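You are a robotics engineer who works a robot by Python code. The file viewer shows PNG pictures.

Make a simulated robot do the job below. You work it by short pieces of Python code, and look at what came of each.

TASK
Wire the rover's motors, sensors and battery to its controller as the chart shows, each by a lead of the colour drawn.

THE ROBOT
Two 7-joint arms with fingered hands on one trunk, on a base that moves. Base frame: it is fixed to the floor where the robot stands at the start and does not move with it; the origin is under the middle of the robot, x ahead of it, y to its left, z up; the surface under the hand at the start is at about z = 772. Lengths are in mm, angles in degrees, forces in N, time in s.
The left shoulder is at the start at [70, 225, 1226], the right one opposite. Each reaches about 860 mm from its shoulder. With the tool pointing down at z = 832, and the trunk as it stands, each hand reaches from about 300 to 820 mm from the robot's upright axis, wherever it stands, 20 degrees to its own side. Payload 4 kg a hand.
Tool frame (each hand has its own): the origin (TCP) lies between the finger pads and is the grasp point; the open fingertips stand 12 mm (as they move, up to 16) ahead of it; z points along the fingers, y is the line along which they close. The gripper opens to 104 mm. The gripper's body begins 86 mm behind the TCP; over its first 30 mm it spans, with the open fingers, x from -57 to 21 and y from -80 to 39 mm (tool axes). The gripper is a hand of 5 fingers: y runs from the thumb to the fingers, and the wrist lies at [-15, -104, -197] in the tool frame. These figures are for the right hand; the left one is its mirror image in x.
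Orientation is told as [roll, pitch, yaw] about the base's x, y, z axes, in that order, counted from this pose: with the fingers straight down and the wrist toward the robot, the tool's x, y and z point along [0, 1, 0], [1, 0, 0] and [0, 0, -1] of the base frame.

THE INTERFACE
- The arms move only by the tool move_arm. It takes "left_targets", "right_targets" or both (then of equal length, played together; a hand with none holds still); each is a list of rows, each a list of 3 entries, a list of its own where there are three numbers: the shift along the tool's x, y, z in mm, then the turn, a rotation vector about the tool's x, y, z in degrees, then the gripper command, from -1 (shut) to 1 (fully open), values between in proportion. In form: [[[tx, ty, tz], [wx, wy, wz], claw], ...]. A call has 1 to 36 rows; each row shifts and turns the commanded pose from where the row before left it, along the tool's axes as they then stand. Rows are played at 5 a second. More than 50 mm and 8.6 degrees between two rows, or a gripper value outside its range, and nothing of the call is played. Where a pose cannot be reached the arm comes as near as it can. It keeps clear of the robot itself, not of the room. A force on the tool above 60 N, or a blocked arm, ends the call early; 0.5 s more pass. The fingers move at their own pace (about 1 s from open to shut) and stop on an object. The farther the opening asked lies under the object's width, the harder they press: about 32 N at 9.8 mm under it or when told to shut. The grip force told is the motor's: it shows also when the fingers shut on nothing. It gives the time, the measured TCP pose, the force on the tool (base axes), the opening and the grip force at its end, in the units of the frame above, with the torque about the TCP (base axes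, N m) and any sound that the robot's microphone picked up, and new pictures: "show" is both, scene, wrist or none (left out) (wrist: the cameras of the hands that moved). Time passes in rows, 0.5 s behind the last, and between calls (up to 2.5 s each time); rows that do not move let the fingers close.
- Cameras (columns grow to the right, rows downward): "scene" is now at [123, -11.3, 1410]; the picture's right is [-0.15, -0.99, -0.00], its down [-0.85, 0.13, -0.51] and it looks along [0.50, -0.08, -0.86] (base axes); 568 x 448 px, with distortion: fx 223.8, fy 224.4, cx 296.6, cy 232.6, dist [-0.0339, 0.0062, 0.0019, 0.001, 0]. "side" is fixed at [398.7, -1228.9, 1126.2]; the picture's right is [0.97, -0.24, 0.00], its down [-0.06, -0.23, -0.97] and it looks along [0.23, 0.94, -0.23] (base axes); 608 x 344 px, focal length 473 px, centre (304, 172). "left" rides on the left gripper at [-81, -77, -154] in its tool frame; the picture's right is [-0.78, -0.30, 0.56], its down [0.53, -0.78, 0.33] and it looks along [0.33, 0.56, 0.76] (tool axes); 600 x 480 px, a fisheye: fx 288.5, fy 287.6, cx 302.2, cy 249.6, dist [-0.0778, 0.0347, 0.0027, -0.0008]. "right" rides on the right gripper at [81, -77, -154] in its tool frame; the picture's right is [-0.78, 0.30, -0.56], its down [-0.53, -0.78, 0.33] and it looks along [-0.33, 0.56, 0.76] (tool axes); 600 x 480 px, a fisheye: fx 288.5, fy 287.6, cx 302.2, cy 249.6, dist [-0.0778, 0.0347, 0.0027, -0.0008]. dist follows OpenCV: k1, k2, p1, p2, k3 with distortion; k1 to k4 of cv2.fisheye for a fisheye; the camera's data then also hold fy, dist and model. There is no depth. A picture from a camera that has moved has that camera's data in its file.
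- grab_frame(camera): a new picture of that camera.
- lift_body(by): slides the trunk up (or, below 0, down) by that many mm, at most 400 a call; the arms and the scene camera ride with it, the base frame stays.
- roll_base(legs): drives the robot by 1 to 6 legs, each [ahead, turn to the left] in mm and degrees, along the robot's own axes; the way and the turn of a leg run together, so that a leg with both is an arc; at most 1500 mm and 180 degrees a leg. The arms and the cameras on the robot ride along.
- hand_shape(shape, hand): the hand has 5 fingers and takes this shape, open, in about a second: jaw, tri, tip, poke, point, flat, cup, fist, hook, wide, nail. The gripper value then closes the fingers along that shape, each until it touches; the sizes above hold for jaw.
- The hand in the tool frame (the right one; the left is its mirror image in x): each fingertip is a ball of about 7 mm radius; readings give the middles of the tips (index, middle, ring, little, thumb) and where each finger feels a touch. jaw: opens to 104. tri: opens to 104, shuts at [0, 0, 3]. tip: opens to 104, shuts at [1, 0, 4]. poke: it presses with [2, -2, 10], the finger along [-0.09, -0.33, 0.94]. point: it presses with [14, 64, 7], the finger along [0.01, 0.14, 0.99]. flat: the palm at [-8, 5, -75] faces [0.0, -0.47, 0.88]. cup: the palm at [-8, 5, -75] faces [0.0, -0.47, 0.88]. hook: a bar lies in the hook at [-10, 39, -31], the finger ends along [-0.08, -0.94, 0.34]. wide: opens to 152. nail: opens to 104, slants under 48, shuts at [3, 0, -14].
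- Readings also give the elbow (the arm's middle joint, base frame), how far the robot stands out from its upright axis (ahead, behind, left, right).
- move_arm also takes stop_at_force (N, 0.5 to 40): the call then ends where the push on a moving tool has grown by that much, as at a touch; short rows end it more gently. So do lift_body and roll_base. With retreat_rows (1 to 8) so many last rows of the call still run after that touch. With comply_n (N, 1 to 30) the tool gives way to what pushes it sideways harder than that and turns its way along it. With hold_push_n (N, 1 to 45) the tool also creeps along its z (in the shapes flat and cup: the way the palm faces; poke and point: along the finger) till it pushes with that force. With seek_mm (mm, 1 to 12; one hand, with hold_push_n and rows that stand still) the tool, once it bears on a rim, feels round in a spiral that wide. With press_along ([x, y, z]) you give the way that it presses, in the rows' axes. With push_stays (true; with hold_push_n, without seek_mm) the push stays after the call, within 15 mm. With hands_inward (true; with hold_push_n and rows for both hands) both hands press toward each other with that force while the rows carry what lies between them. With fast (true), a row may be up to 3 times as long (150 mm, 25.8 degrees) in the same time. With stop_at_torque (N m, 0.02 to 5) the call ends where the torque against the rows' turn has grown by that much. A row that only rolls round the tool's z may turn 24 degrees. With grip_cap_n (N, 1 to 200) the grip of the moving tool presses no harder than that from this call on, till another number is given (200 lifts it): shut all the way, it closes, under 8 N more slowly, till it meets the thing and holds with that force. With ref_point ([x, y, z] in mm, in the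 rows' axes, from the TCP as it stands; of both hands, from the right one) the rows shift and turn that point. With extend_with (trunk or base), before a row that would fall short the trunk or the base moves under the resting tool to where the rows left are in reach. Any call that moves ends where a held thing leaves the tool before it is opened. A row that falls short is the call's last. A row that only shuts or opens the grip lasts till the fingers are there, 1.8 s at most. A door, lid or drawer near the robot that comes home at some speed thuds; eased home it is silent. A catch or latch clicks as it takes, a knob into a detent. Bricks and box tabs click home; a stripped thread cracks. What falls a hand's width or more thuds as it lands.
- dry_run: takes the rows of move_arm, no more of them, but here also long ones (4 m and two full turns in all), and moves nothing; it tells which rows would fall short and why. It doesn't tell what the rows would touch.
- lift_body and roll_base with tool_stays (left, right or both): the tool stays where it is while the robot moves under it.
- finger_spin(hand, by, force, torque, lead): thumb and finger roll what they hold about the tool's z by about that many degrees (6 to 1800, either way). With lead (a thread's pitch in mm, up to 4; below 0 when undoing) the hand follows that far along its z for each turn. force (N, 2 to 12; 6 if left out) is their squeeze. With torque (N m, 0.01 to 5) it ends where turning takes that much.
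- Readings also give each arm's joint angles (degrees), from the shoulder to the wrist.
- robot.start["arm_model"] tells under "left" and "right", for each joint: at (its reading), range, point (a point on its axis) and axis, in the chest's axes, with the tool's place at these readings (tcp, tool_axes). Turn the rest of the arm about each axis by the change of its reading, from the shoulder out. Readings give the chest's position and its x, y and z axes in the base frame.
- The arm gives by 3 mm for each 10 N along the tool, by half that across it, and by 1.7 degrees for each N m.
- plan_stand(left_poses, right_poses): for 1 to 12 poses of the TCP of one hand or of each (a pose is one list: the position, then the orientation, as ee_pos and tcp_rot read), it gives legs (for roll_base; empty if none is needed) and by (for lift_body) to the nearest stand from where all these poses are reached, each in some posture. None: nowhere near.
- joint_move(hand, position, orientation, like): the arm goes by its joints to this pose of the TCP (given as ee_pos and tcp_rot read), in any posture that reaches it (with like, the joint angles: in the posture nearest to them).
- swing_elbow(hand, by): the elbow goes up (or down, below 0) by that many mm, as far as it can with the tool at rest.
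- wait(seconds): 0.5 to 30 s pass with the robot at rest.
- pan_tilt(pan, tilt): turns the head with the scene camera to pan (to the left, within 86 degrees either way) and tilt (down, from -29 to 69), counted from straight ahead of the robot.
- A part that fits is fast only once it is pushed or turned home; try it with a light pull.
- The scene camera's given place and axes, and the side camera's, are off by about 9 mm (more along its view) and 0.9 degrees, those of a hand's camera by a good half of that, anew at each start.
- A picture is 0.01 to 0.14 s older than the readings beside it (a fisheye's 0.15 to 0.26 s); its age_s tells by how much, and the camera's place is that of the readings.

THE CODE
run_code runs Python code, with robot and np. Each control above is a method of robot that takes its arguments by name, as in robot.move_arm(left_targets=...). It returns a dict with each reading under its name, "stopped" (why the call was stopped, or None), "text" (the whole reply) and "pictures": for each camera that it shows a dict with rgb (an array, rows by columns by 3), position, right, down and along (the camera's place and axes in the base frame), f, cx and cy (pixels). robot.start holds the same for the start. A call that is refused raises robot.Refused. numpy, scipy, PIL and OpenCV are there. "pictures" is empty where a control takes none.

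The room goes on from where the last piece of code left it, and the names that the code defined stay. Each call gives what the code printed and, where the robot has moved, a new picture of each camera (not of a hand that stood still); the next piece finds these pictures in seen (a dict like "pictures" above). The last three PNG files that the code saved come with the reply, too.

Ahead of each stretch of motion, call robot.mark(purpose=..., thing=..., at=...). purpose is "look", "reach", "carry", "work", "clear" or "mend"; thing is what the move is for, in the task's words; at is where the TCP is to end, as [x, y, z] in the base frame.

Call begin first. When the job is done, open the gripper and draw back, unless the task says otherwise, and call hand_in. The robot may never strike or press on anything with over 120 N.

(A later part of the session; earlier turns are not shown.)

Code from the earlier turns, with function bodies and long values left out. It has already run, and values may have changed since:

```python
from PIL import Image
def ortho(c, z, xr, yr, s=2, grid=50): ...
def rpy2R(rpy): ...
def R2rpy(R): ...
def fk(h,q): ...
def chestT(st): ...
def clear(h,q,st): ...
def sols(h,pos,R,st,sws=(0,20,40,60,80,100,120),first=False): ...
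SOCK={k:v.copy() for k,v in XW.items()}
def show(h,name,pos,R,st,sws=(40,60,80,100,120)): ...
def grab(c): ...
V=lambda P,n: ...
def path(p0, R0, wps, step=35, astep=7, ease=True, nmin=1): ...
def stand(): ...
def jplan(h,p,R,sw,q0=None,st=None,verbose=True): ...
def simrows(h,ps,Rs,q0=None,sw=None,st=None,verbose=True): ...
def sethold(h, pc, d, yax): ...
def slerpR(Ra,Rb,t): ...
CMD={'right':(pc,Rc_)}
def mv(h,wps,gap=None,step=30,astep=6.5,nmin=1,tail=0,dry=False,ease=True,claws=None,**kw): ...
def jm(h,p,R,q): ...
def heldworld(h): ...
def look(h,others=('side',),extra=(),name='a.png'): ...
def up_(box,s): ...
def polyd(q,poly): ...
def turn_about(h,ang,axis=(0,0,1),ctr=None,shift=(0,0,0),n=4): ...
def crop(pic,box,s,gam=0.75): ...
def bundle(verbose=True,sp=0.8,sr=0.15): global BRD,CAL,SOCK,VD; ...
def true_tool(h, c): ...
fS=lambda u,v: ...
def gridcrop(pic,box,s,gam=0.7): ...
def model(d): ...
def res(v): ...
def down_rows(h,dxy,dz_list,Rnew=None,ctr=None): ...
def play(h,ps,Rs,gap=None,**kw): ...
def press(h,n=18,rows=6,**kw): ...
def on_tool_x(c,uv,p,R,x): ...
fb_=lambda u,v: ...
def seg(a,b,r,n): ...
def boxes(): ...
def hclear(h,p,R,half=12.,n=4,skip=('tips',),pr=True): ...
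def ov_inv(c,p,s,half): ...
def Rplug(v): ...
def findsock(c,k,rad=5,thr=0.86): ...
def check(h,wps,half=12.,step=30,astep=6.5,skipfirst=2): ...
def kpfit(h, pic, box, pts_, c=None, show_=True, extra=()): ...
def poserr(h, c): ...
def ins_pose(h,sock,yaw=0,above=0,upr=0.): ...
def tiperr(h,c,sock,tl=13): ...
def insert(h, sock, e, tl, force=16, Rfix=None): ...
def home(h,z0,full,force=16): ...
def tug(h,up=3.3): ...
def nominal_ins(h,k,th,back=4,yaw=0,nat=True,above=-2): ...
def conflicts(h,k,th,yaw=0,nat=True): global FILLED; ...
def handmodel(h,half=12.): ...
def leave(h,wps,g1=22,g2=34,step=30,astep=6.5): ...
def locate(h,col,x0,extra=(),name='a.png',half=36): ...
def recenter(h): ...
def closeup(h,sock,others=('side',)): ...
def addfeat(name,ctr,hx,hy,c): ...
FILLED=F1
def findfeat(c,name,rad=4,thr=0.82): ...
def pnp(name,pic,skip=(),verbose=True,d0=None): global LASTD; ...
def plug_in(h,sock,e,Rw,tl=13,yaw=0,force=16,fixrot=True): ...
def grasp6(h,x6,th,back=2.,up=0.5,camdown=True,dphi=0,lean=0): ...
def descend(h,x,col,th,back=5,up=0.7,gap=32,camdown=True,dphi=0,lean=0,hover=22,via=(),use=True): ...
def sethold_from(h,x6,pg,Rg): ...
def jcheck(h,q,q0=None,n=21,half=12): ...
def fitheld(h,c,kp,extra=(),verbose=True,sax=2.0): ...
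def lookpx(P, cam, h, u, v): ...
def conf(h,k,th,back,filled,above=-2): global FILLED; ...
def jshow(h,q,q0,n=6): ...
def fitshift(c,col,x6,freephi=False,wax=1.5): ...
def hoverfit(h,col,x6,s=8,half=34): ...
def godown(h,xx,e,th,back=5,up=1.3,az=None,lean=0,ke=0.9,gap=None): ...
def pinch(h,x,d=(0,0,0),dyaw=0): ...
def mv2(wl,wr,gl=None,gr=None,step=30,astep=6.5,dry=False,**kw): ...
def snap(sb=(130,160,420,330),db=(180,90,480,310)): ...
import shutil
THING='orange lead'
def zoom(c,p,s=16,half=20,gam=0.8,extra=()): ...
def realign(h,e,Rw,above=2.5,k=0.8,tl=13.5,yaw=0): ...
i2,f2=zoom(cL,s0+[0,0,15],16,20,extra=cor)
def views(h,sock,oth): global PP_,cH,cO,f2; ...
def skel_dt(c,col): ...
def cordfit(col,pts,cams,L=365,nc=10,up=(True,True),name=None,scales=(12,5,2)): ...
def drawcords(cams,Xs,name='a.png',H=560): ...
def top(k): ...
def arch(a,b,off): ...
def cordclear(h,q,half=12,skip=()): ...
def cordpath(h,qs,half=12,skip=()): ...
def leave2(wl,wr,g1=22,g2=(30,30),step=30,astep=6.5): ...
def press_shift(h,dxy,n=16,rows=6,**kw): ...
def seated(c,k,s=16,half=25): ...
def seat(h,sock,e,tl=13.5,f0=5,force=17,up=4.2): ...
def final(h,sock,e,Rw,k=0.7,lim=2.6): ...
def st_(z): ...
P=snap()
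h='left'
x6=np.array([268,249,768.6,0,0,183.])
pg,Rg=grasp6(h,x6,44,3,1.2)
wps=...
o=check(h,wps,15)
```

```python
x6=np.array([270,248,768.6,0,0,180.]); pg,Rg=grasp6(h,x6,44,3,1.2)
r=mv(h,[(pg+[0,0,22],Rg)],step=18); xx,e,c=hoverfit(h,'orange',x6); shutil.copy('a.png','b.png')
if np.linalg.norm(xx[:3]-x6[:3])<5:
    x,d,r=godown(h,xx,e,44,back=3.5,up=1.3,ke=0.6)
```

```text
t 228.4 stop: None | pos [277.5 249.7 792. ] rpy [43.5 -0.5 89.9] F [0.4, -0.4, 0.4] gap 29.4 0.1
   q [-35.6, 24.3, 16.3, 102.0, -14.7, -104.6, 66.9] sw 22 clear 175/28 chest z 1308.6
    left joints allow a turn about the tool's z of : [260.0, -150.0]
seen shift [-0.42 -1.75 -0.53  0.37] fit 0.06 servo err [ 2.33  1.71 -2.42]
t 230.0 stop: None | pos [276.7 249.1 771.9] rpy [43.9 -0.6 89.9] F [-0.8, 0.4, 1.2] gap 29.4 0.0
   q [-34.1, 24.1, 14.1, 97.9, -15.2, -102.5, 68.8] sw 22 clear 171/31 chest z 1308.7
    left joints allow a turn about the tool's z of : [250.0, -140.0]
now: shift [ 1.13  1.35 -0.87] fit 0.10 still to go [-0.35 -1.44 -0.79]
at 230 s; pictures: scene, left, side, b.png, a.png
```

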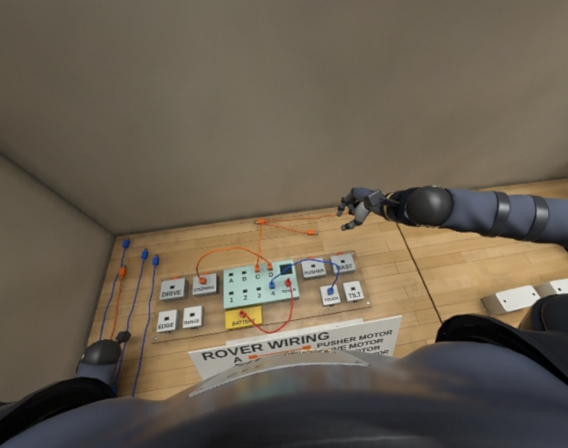

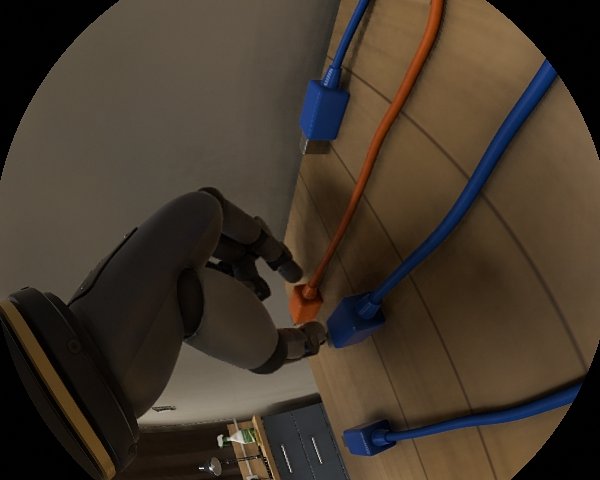

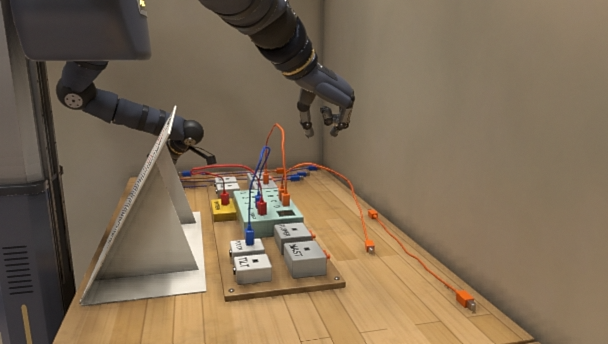

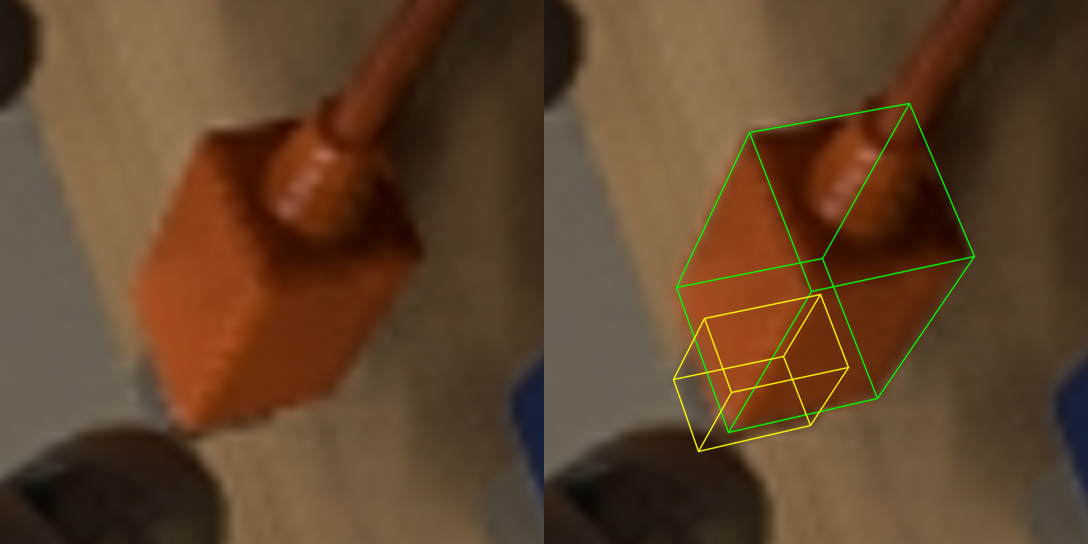

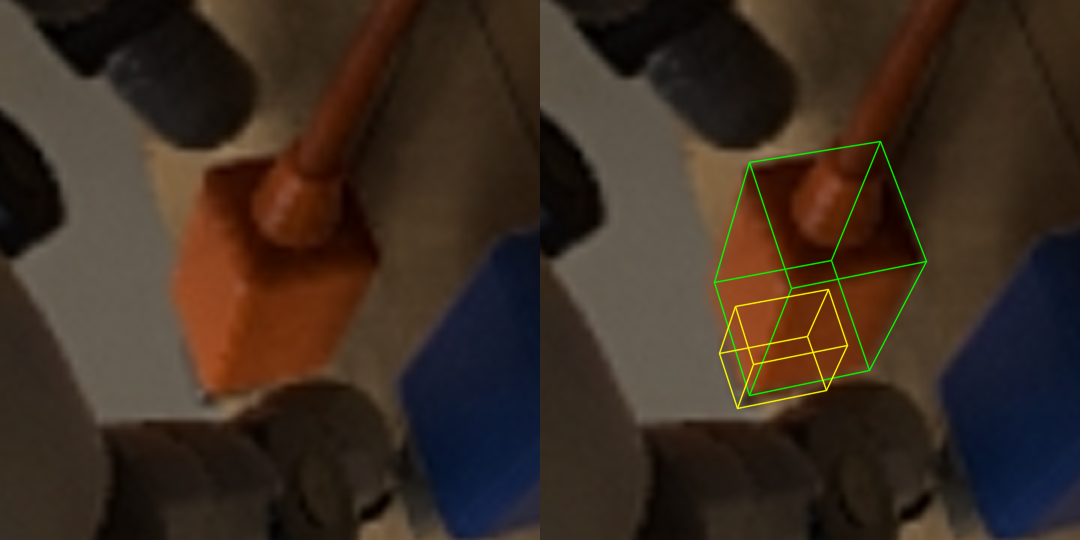

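```python
r=pinch(h,x)
pl,Rl=ins_pose(h,'DRIVE',0,22); print(pl,R2rpy(Rl)); p,R=CMD[h]
wl=[(p+[6,-6,35],rpy2R([39,0,88])),(np.array([335,150,860.]),rpy2R([12,0,68])),(np.array([430,50,890.]),rpy2R([-22,0,35])),(np.array([530,50,880.]),rpy2R([-42,0,8]))]
o=check(h,wl+[(pl,Rl)],5); cordpath(h,[a[0] for a in o],5)
for q,ok,sw,cl in o[::3]+o[-1:]: print(q.round(),ok,round(sw),np.round(cl))
```

```text
t 231.5 stop: None | pos [276.6 248.9 772.4] rpy [43.9 -0.6 89.8] F [-0.1, 0.3, -0.5] gap 11.5 12.0
   q [-34.2, 24.1, 14.2, 97.9, -15.2, -102.5, 68.8] sw 22 clear 172/30 chest z 1308.7
    left_mean force : [-0.14, -0.34, 0.18]
    left_touch : [[-0.8, 8.4, 3.7], None, None, None, [0.2, -7.7, 3.0]]
    right_mean force : [0.09, -0.04, 0.07]
    left joints allow a turn about the tool's z of : [250.0, -140.0]
   tips [-2.1, 11.2, 3.8] [0.1, -14.1, 2.3]
[ 0.68 -1.45  7.8 ] [ 0.72 -0.    0.69]
[587.32  63.84 850.25] [-46.06  -0.26   0.31]
n 22 ok False end [ -1.  76. -50.  91.   8.  24. 103.] sw 87 clear min [54. -3.] end [227.   6.] maxstep 30.0 min|j6| 4.0
every row is in reach
hand min (('thumb', 'DRIVEbox'), np.float64(36.65952349648944)) row 21 of 22
other arm 411
  cords: D 89(tips@19), POW 199(tips@15), C 255(tips@19), 4 292(tips@18)
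[ -37.   24.   16.  103.  -14. -103.   68.] True 22 [172.  35.]
[-49.  21.  19. 125. -12. -95.  70.] True 24 [143.  74.]
[-59.  17.  16. 137. -16. -79.  74.] True 24 [101. 125.]
[-65.  16.  16. 142. -10. -60.  70.] False 25 [ 59. 162.]
[-65.  13.  20. 140.   9. -41.  52.] False 23 [ 58. 186.]
[-65.  35.  21. 130.  34. -24.  47.] True 46 [101. 122.]
[-62.  79.   4. 113.  61.  12.  48.] True 90 [162.  -3.]
[ -1.  76. -50.  91.   8.  24. 103.] True 87 [227.   6.]
[ -1.  76. -50.  91.   8.  24. 103.] True 87 [227.   6.]
at 232 s; pictures: scene, left, side
```

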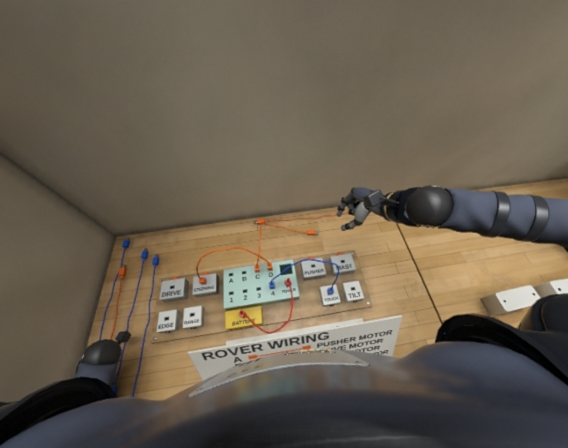

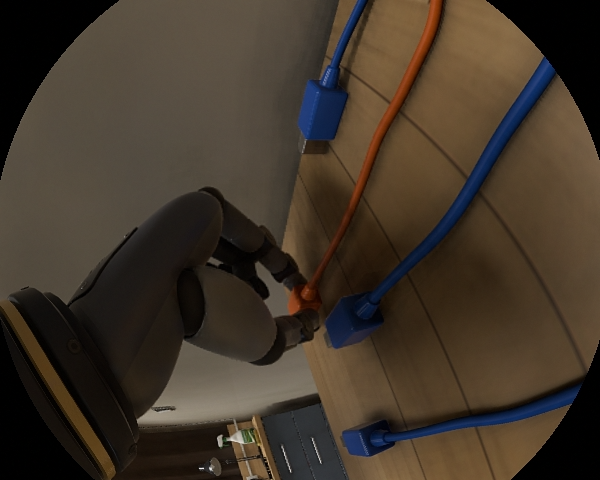

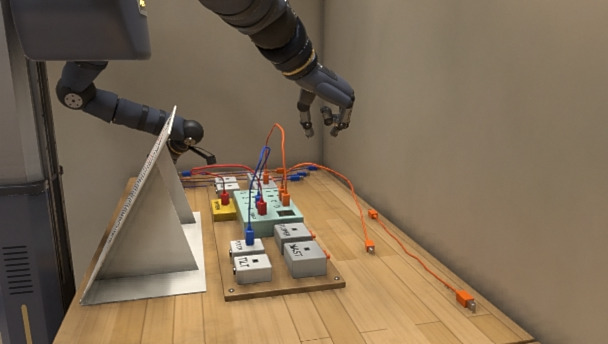

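```python
wl=[(p+[6,-6,35],rpy2R([40,0,87])),(np.array([355,160,850.]),rpy2R([22,0,62])),(np.array([455,75,875.]),rpy2R([-2,0,28])),(np.array([520,60,880.]),rpy2R([-20,0,10]))]
o=check(h,wl,5); cordpath(h,[a[0] for a in o],5)
for q,ok,sw,cl in o[::3]+o[-1:]: print(q.round(),ok,round(sw),np.round(cl))
q0=o[-1][0]
for sw in(25,35): 
    qs=jplan(h,pl,Rl,sw,q0=q0); jshow(h,qs[0],q0); jcheck(h,qs[0],q0,half=5)
```

```text
n 18 ok True end [-57.  60.  13. 125.  27. -26.  58.] sw 64 clear min [49. 34.] end [113.  34.] maxstep 9.0 min|j6| 26.0
every row is in reach
hand min (('cam', 'chart'), np.float64(56.258770656665426)) row 12 of 18
other arm 410
  cords: D 110(tips@17), POW 181(cam@8), C 271(tips@17), 4 273(cam@9)
[ -37.   24.   16.  103.  -14. -103.   68.] True 22 [171.  35.]
[-46.  24.  15. 122. -15. -98.  67.] True 26 [138.  74.]
[-50.  24.   9. 133. -18. -88.  68.] True 28 [ 90. 123.]
[-54.  28.   8. 138. -13. -76.  65.] True 33 [ 63. 157.]
[-56.  35.   9. 138.  -5. -59.  63.] True 41 [ 49. 126.]
[-57.  50.  14. 131.  16. -39.  60.] True 55 [86. 65.]
[-57.  60.  13. 125.  27. -26.  58.] True 64 [113.  34.]
[-23.  36.  16.  91.  97. -54. -21.] min clear [113.  34.] tcp [[520, 60, 880], [528, 97, 857], [533, 112, 840], [542, 108, 831], [560, 89, 833], [587, 64, 850]]
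[-23.  36.  16.  91. -83.  54. 159.] min clear [113.  34.] tcp [[520, 60, 880], [595, 88, 921], [628, 90, 952], [630, 78, 948], [614, 66, 909], [587, 64, 850]]
  tcp [520.  60. 880.] cam [ 441.   20. 1066.] wrist [ 403.  122. 1060.]
  tcp [528.  97. 857.] cam [ 464.   49. 1048.] wrist [ 421.  149. 1046.]
  tcp [533. 112. 840.] cam [ 481.   74. 1036.] wrist [ 437.  173. 1032.]
  tcp [542. 108. 831.] cam [ 492.   93. 1030.] wrist [ 451.  193. 1016.]
  tcp [560.  89. 833.] cam [ 498.  109. 1029.] wrist [466. 208. 997.]
  tcp [587.  64. 850.] cam [ 501.  122. 1028.] wrist [482. 216. 976.]
hand min ('tips', 'DRIVEbox') 10 at 0.7 other arm 433
[-25.  42.  10.  91. 105. -47. -23.] min clear [113.  34.] tcp [[520, 60, 880], [524, 88, 856], [529, 99, 838], [539, 94, 830], [559, 80, 834], [587, 64, 850]]
[-25.  42.  10.  91. -75.  47. 157.] min clear [113.  34.] tcp [[520, 60, 880], [588, 85, 911], [621, 87, 935], [626, 76, 933], [612, 65, 901], [587, 64, 850]]
  tcp [520.  60. 880.] cam [ 441.   20. 1066.] wrist [ 403.  122. 1060.]
  tcp [524.  88. 856.] cam [ 461.   46. 1047.] wrist [ 420.  147. 1044.]
  tcp [529.  99. 838.] cam [ 476.   69. 1035.] wrist [ 435.  170. 1028.]
  tcp [539.  94. 830.] cam [ 487.   88. 1030.] wrist [ 450.  189. 1012.]
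  tcp [559.  80. 834.] cam [ 496.  106. 1028.] wrist [466. 205. 994.]
  tcp [587.  64. 850.] cam [ 501.  122. 1028.] wrist [482. 216. 976.]
hand min ('tips', 'DRIVEbox') 10 at 0.65 other arm 439
at 232 s; pictures: scene, side
```

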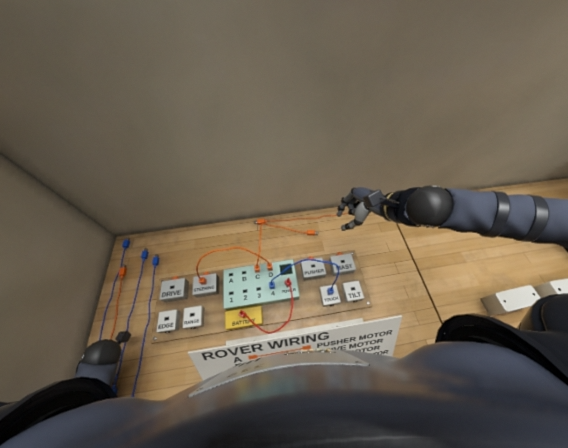

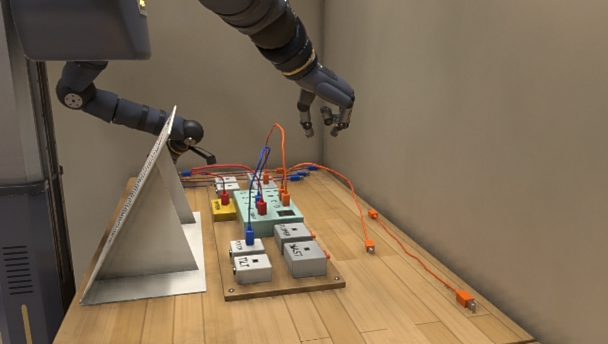

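```python
def hops(h,q0,poses,half=5):
    out=[]; Rc,tc=chestT(stand())
    for p_,R_,sw in poses:
        q=jplan(h,p_,R_,sw,q0=q0,verbose=False)[0]; qs=[q0+(q-q0)*t for t in np.linspace(0,1,11)]; T=np.array([Rc@fk(h,x)[0]+tc for x in qs]); cl=np.array([clear(h,x,stand()) for x in qs]).min(0)
        print(q.round(),'clear',cl.round(),'tcp',T[::2].round().astype(int).tolist()); jcheck(h,q,q0,half=half); cordpath(h,qs,half); out.append(q); q0=q
    return out
wl=wl[:2]+[(np.array([470,75,880.]),rpy2R([0,0,24]))]
o=check(h,wl,5); q0=o[-1][0]
HP=[(np.array([555,55,900.]),rpy2R([-27,0,5]),32),(pl,Rl,32)]
qq=hops(h,q0,HP)
ps,Rs=path(*HP[0][:2],[(pl,Rl),(pl-[0,0,22],Rl)],20); o=simrows(h,ps,Rs,q0=qq[0])
```

```text
n 14 ok True end [-53.  39.   9. 137.  -1. -59.  58.] sw 43 clear min [54. 35.] end [ 55. 109.] maxstep 8.0 min|j6| 59.0
every row is in reach
hand min (('thumb', 'table'), np.float64(59.209293315210175)) row 2 of 14
other arm 405
[-38.  38.  21. 120.  64. -47.   9.] clear [ 55. 109.] tcp [[470, 75, 880], [477, 70, 868], [489, 64, 864], [507, 58, 868], [529, 55, 880], [555, 55, 900]]
hand min ('tips', 'EDGEbox') 52 at 0.4 other arm 405
  cords: D 95(tips@10), POW 194(cam@0), C 261(tips@9), 4 278(cam@0)
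[-24.  40.  12.  91. 102. -49. -22.] clear [155.  63.] tcp [[555, 55, 900], [558, 54, 885], [563, 54, 873], [570, 55, 863], [578, 58, 856], [587, 64, 850]]
hand min ('tips', 'DRIVEbox') 32 at 1.0 other arm 436
  cords: D 86(tips@6), POW 220(tips@3), C 255(tips@5), 4 297(tips@4)
n 6 ok True end [-21.  36.  13.  87. 100. -52. -25.] sw 27 clear min [166.  63.] end [188.  63.] maxstep 10.0 min|j6| 45.0
at 232 s; pictures: scene, side
```

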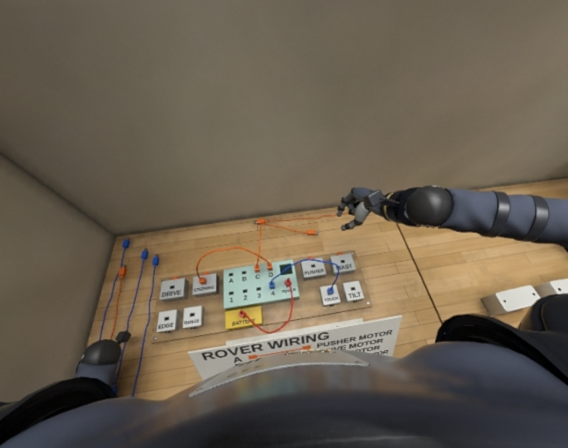

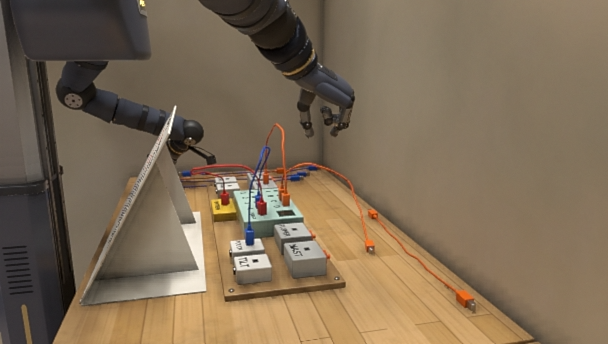

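```python
robot.mark(purpose='carry',thing=THING,at=pl.tolist())
r=mv(h,wl)
if not r['stopped']:
    r=jm(h,HP[0][0],HP[0][1],jplan(h,*HP[0],verbose=False)[0]); print(r['left_fingertips'][0],r['left_fingertips'][4])
P=snap((70,200,360,370))
```

```text
t 234.8 stop: None | pos [471.6  75.6 879.4] rpy [ 0.2 -0.1 23.9] F [-0.6, -0.3, 0.0] gap 10.9 11.7
   q [-52.8, 39.3, 9.0, 137.2, -0.8, -58.6, 58.5] sw 43 clear 55/108 chest z 1309.3
    left_touch : [[-1.2, 8.1, 4.8], None, None, None, [0.1, -7.7, 3.2]]
    left joints allow a turn about the tool's z of : [30.0, -90.0]
t 236.8 stop: None | pos [555.4  55.7 899.6] rpy [-27.1  -0.    4.9] F [-0.1, 0.5, -0.3] gap 10.9 12.0
   q [-38.6, 38.9, 21.0, 119.5, 64.1, -46.4, 9.7] sw 33 clear 155/108 chest z 1309.2
    left_touch : [[-1.1, 7.5, 4.2], None, None, None, [0.3, -8.2, 2.8]]
[-1.1, 12.3, 4.2] [-0.5, -13.8, 3.4]
at 237 s; pictures: scene, left, side, a.png, b.png, c.png
```

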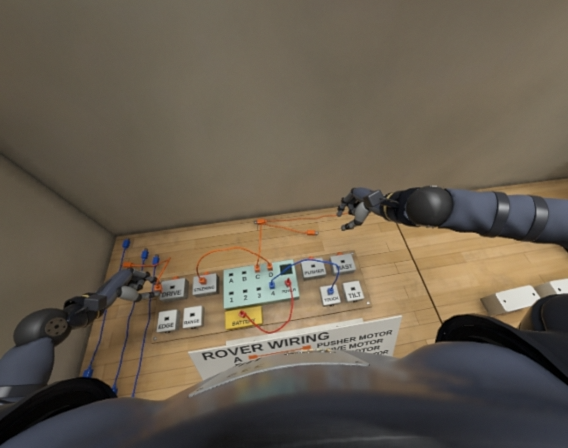

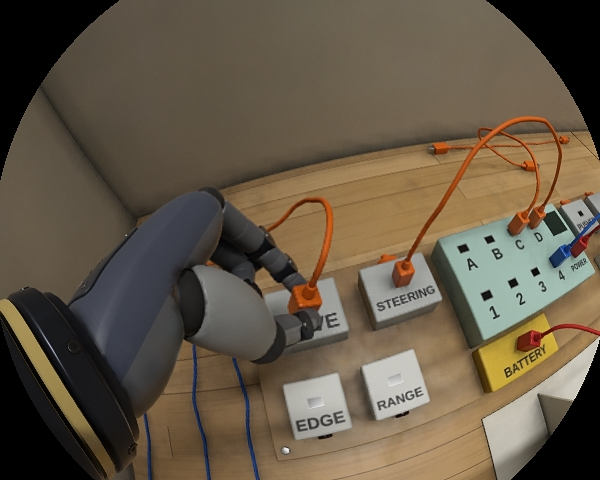

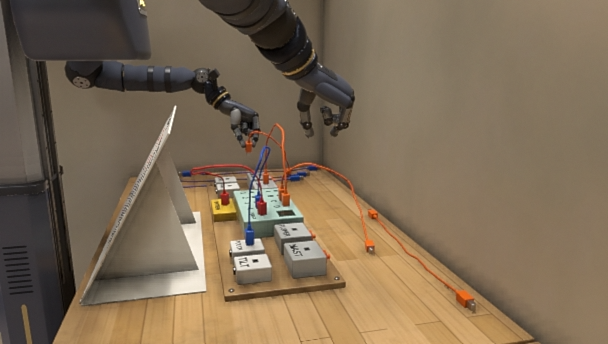

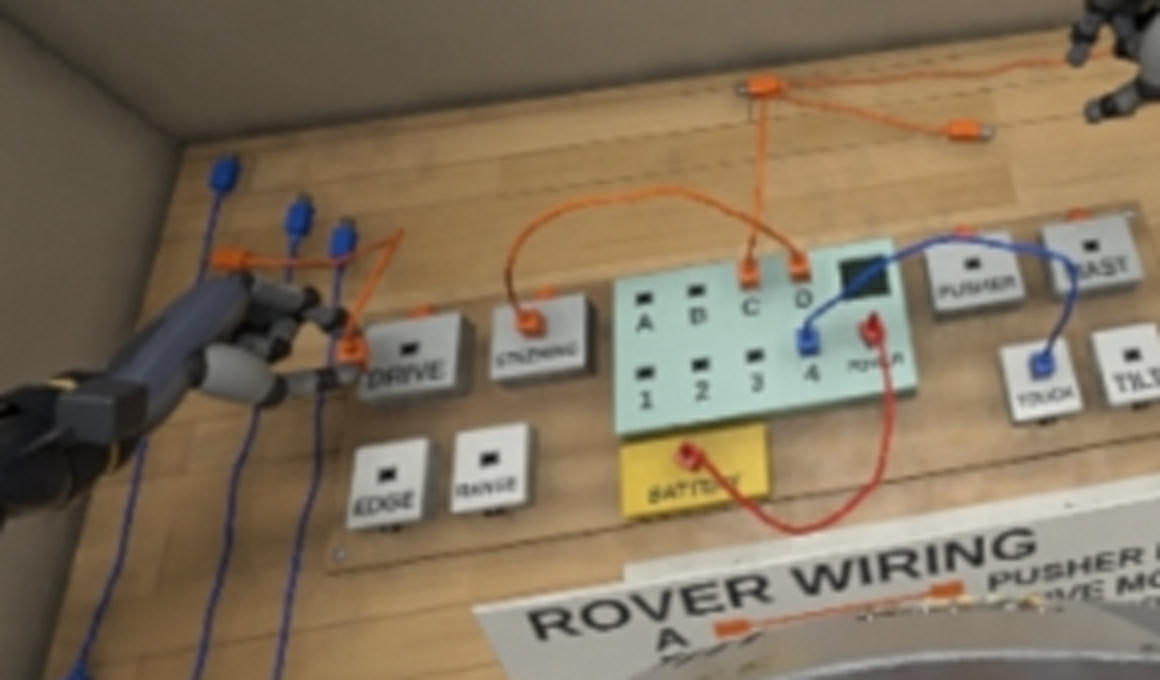

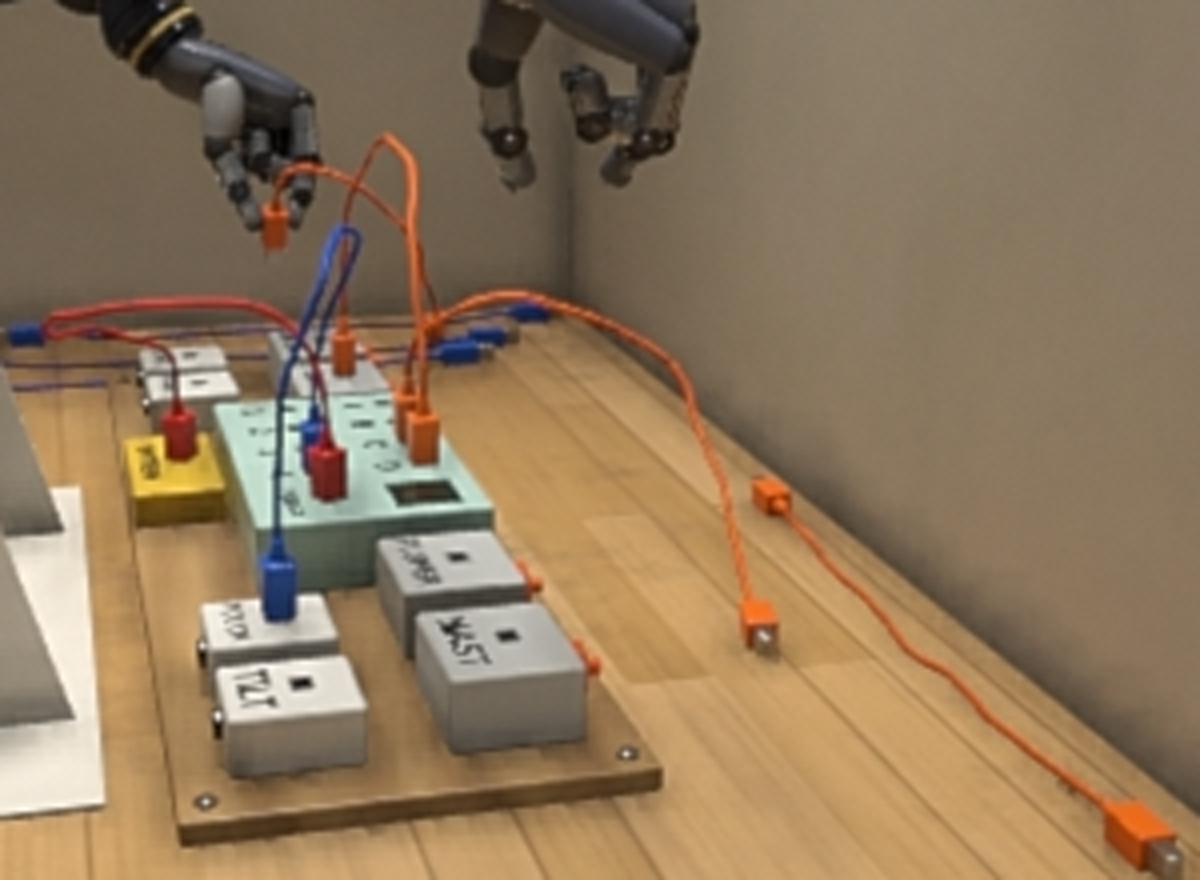

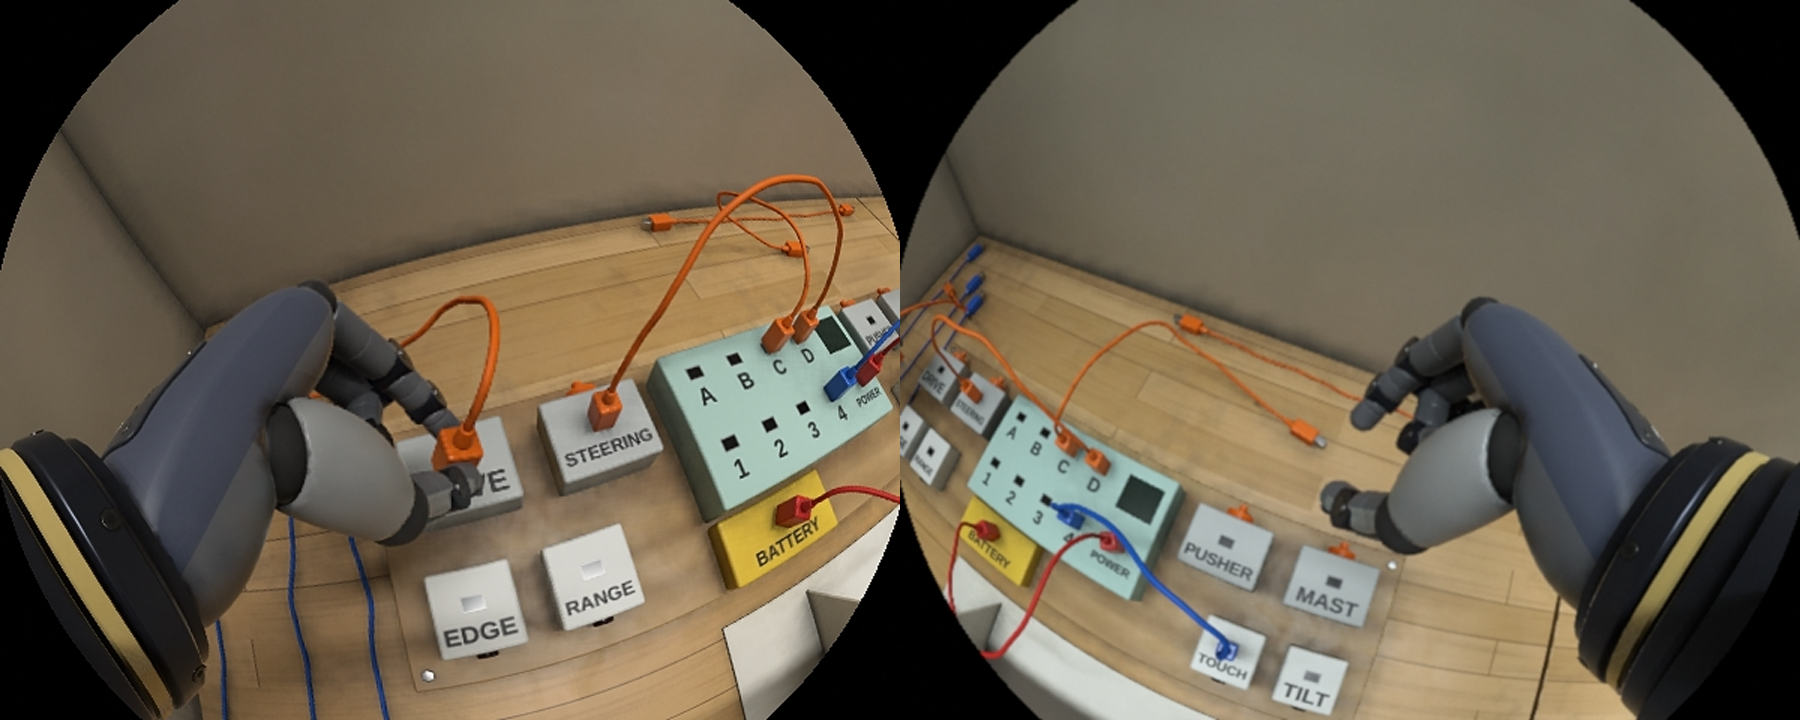

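```python
r=jm(h,pl,Rl,jplan(h,pl,Rl,32,verbose=False)[0])
views('left','DRIVE','right'); s0=SOCK['DRIVE']
cS=V({'side':grab('side')},'side'); i3,f3=zoom(cS,s0+[0,0,15],20,20,extra=[s0]); cC=V({'scene':grab('scene')},'scene'); i4,f4=zoom(cC,s0+[0,0,15],20,20,extra=[s0]); Image.fromarray(np.hstack([i3,i4])).save('b.png')
```

```text
t 238.4 stop: None | pos [587.9  64.5 849.6] rpy [-45.8  -0.1   0.4] F [0.2, 0.2, -0.3] gap 10.9 12.1
   q [-24.0, 39.5, 12.4, 91.4, 100.7, -50.1, -21.2] sw 31 clear 198/64 chest z 1308.9
    left_touch : [[-0.7, 8.3, 3.6], None, None, None, [-0.3, -8.8, 2.5]]
pnp left 20 ['A', 'B', '1', '2', '3', 'PUSH', 'MAST', 'RANGE'] [ 0.2  -1.42  1.01 -0.11  0.25  0.07] res med 0.09 max 0.22
pnp right 31 ['A', 'B', '1', '2', '3', 'DRIVE', 'PUSH', 'MAST', 'RANGE', 'TILT'] [-0.37  0.55  0.58  0.    0.09  0.09] res med 0.05 max 0.37
[-1.1, 12.3, 4.2] [-0.5, -13.8, 3.4]
at 238 s; pictures: scene, left, side, a.png, b.png
```

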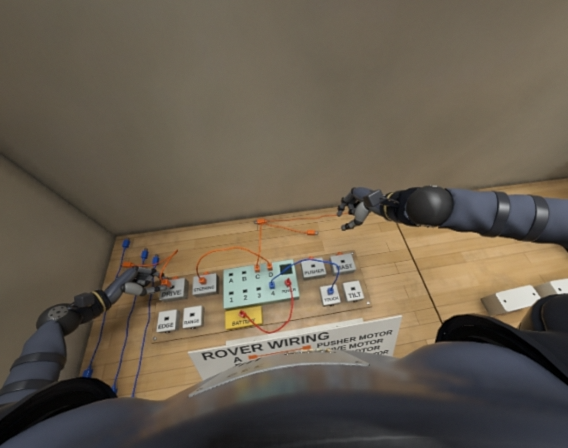

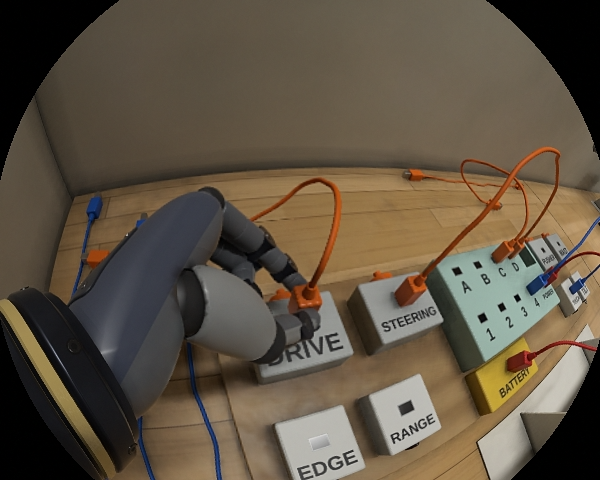

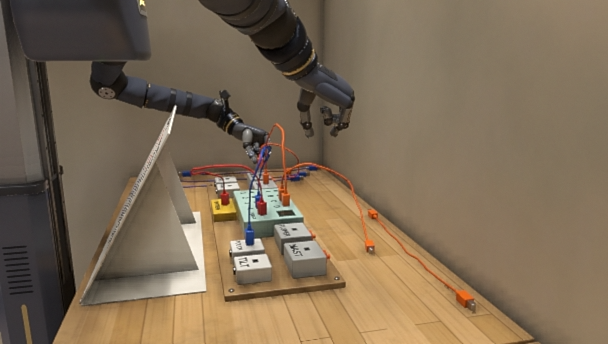

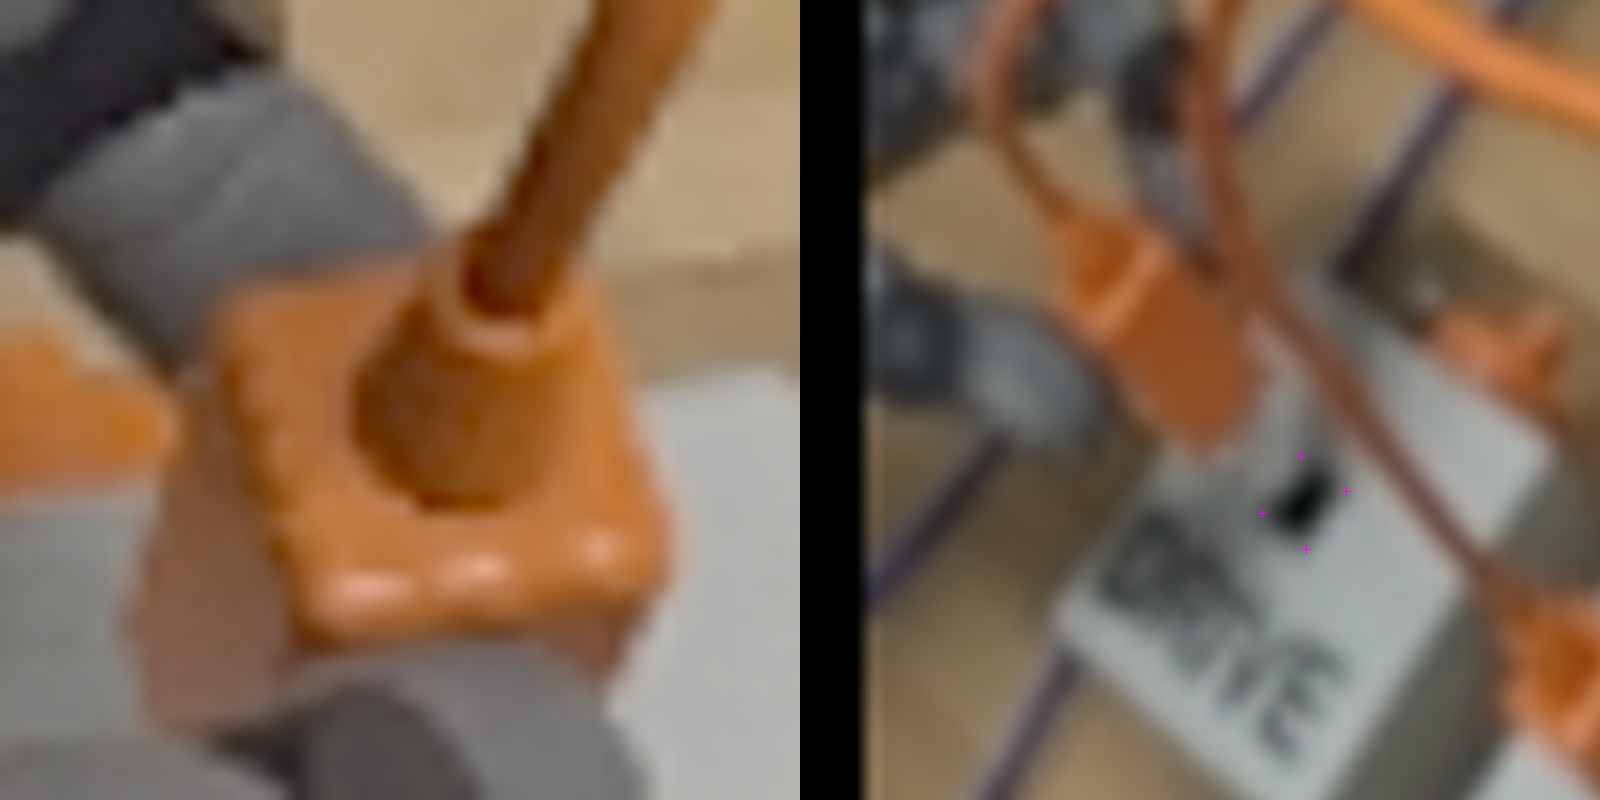

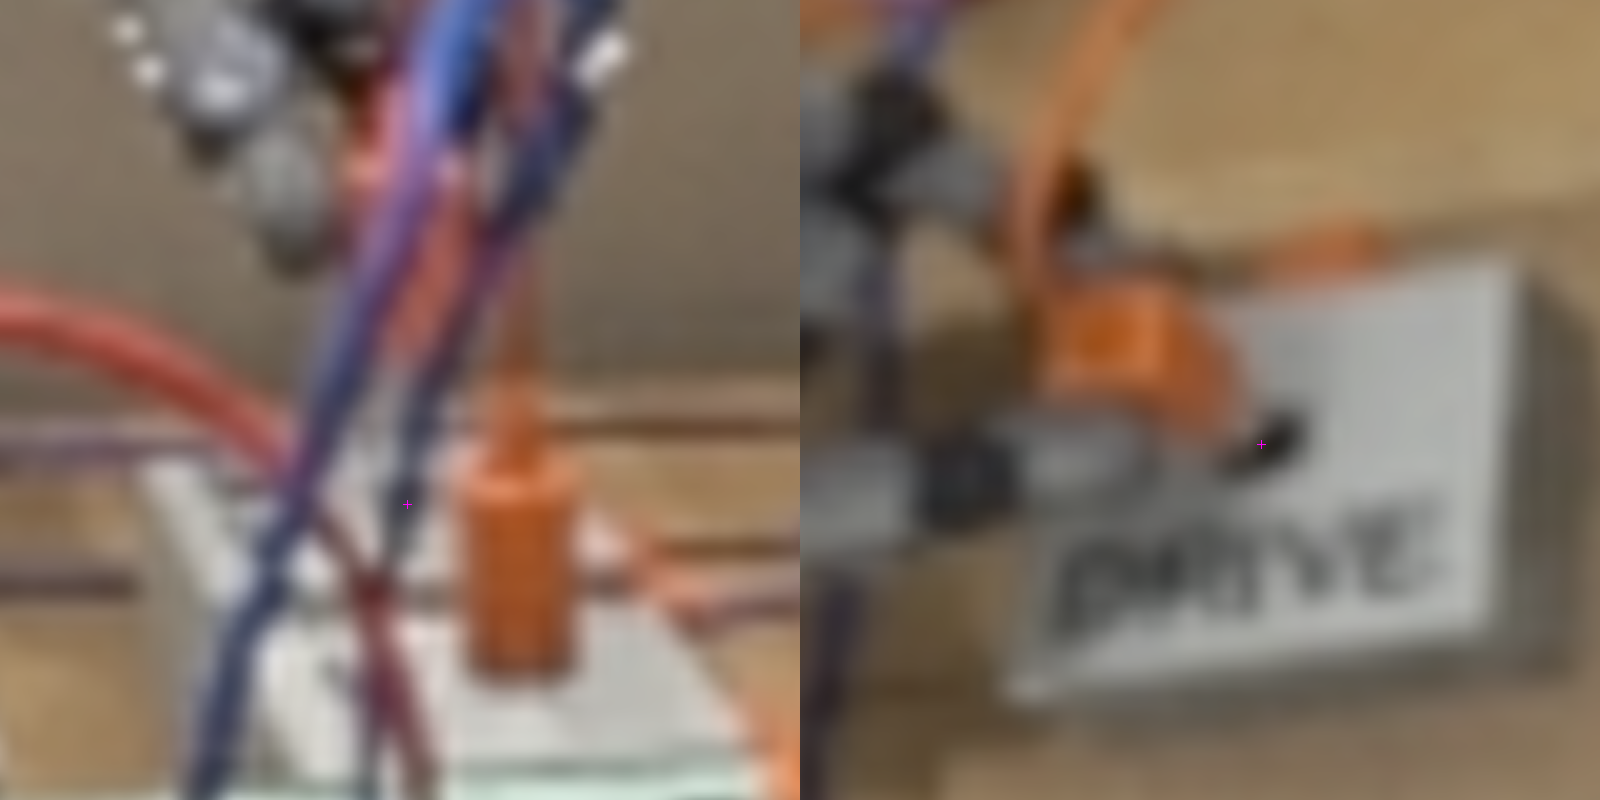

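View /tmp/a.png

```text
The path /tmp/a.png does not exist. Please provide a valid path.
```

```python
import inspect
import os; print(os.getcwd()); views('left','DRIVE','right')
```

```text
/workdir/runs/start0
pnp left 20 ['A', 'B', '1', '2', '3', 'PUSH', 'MAST', 'RANGE'] [ 0.2  -1.43  1.01 -0.12  0.25  0.07] res med 0.09 max 0.22
pnp right 31 ['A', 'B', '1', '2', '3', 'DRIVE', 'PUSH', 'MAST', 'RANGE', 'TILT'] [-0.38  0.57  0.56  0.    0.09  0.09] res med 0.05 max 0.35
[-1.1, 12.3, 4.2] [-0.5, -13.8, 3.4]
at 238 s; pictures: a.png
```

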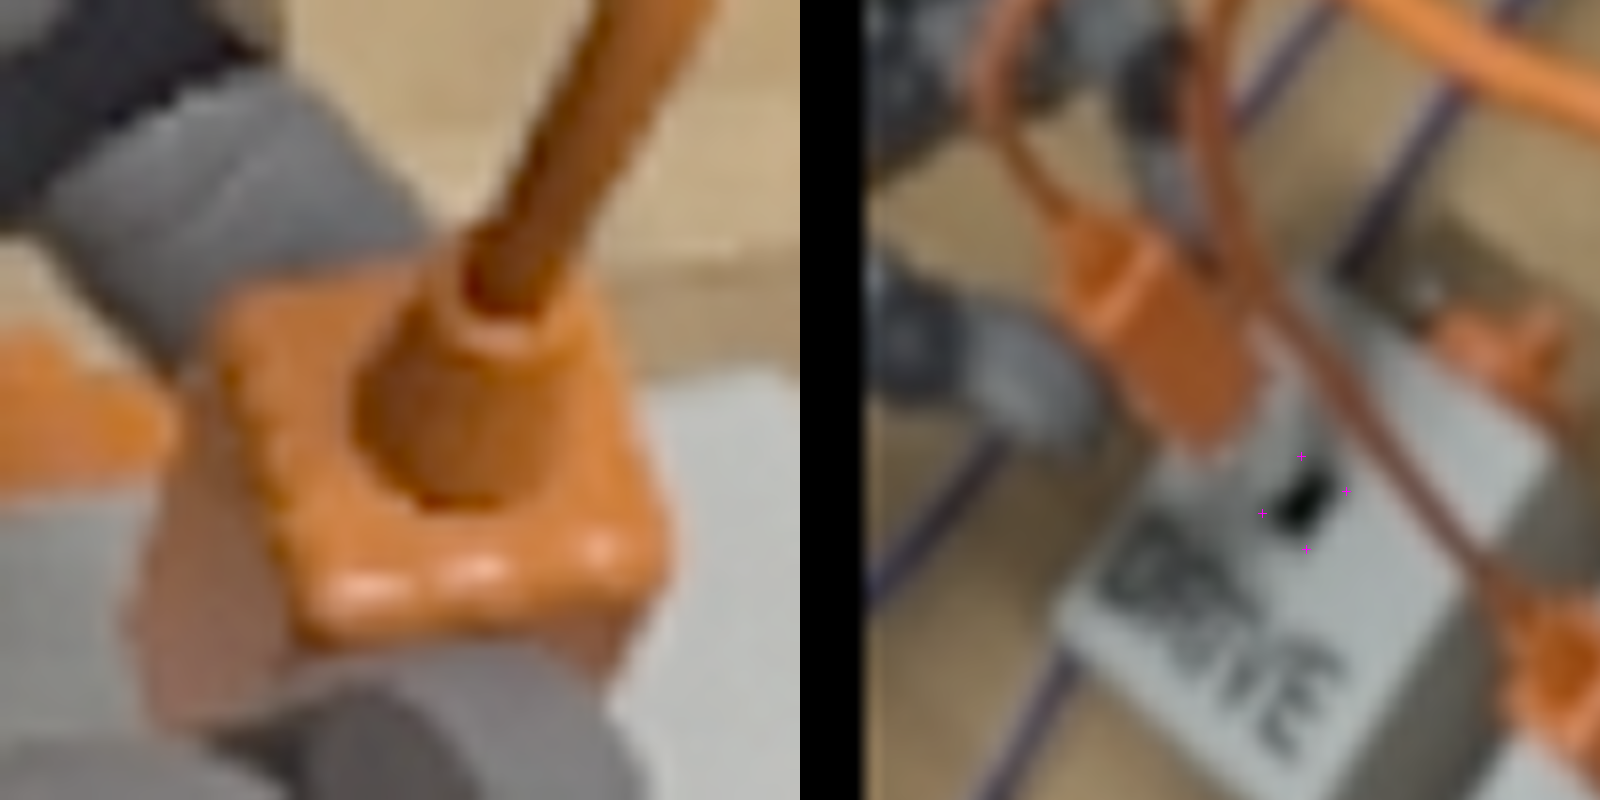

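```python
for i in range(2):
    kpfit('left',PP_['left'],(280,268),[(208,300),(590,245),(680,578),(305,655),(462,412),(505,290),(118,620)],c=cH,extra=[(cO,f2(305,335),(-13.5,-7.5,7.3),.6),(cO,f2(375,245),(-13.5,7.5,7.3),.6),(cO,f2(470,372),(13.5,7.5,7.3),.5),(cO,f2(400,468),(13.5,-7.5,7.3),.5)])
e,Rw=tiperr('left',cH,'DRIVE',13.5)
```

```text
held change [ 0.69 -0.88 -1.76  1.89  0.78 -0.78] res [ 1.  -0.5 -1.5  0.2 -0.  -0.7  1.3 -2.6 -1.6  2.2 -0.1  0.4 -0.  -0.3 -1.8  0.5 -1.2 -0.3  0.6  0.5  0.4  0.4]
held [ 2.4  -2.32  7.02] [ 0.73 -0.02  0.68] [-0.01  1.    0.04]
held change [-0.04 -0.06 -0.05  0.09  0.08 -0.09] res [ 1.  -0.5 -1.5  0.3 -0.  -0.6  1.3 -2.6 -1.6  2.3 -0.1  0.5 -0.1 -0.2 -1.9  0.5 -1.3 -0.3  0.5  0.5  0.3  0.4]
held [ 2.4  -2.38  6.95] [ 0.73 -0.02  0.68] [-0.01  1.    0.04]
tip-socket [0.14 1.59 7.32] axis [-0.02  0.02 -1.  ] yaw -2.1
at 238 s; pictures: k.png
```

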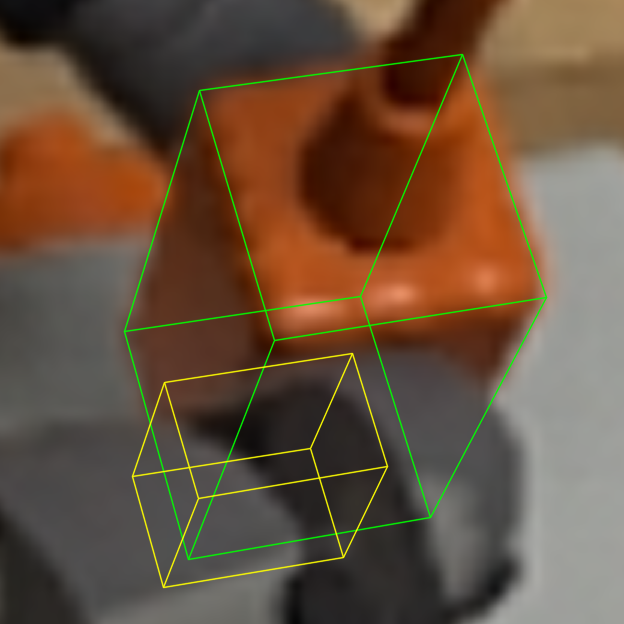

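```python
print(THING); ok=final('left','DRIVE',e,Rw); print(ok,FILLED)
```

```text
orange lead
t 239.3 stop: None | pos [587.8  63.  845.8] rpy [-46.9  -0.8   1.8] F [0.2, -0.9, 0.9] gap 10.9 12.0
   q [-24.4, 37.8, 13.1, 90.9, 101.4, -49.5, -22.5] sw 29 clear 196/66 chest z 1308.9
    left_touch : [[-1.1, 8.5, 3.4], None, None, None, [0.0, -8.0, 2.4]]
    left joints allow a turn about the tool's z of : [140.0, -190.0]
   tips moved [[0.0, 0.0, 0.0], [0.0, 0.0, 0.0]]
pnp left 19 ['A', 'B', '1', '2', '3', 'PUSH', 'MAST', 'RANGE'] [ 0.34 -1.34 -0.55 -0.13  0.08  0.68] res med 0.10 max 0.22
tip-socket [-0.15  0.92  4.49] axis [-0.    0.01 -1.  ] yaw -1.0
t 241.5 stop: stopped in row 8 (left hand): the force on the tool changed by as much as was asked; the commanded pose now lies on the row's line, as far along as the tool got | pos [588.3  61.8 834.2] rpy [-46.9  -0.8   1.8] F [-0.1, 0.1, 0.3] gap 11.3 11.6
   q [-23.1, 36.8, 12.3, 88.5, 101.5, -49.8, -24.5] sw 28 clear 192/66 chest z 1308.8
    left_touch : [[-1.1, 8.6, 3.5], None, None, None, [-0.7, -7.9, 3.0]]
    left joints allow a turn about the tool's z of : [130.0, -190.0]
    stopped in row 8 (left hand) : the force on the tool changed by as much as was asked; the commanded pose now lies on the row's line, as far along as the tool got
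   tip in 7.1 of 13.5
t 243.2 stop: None | pos [588.3  63.6 826.9] rpy [-47.1  -1.2   1.7] F [-3.2, 2.1, 15.1] gap 9.7 32.0
   q [-21.9, 35.9, 12.0, 86.2, 102.2, -50.5, -26.8] sw 27 clear 189/64 chest z 1308.7
    left_mean force : [-2.17, 1.26, 10.38]
    left_touch : [[-0.8, 8.6, 3.2], None, None, None, [-1.7, -7.7, 3.0]]
    right_mean force : [-0.12, 0.04, -0.09]
    left joints allow a turn about the tool's z of : [100.0, -200.0]
    heard : snap
   sank 7.2 cmd [586.8   62.05 819.92]
   total 18.8 of 18.0
t 243.9 stop: None | pos [587.8  61.8 828.7] rpy [-47.   -0.6   1.7] F [-0.6, 1.0, -4.4] gap 9.3 31.9
   q [-22.7, 36.3, 12.1, 87.7, 101.3, -50.0, -25.2] sw 28 clear 190/67 chest z 1307.9
    left_touch : [[-1.4, 8.0, 3.5], None, None, None, [0.0, -8.1, 3.2]]
    left joints allow a turn about the tool's z of : [130.0, -200.0]
True {'C', 'POW', 'BAT', 'STEER', 'D', '4', 'DRIVE', 'TOUCH'}
at 244 s; pictures: scene, left, side
```

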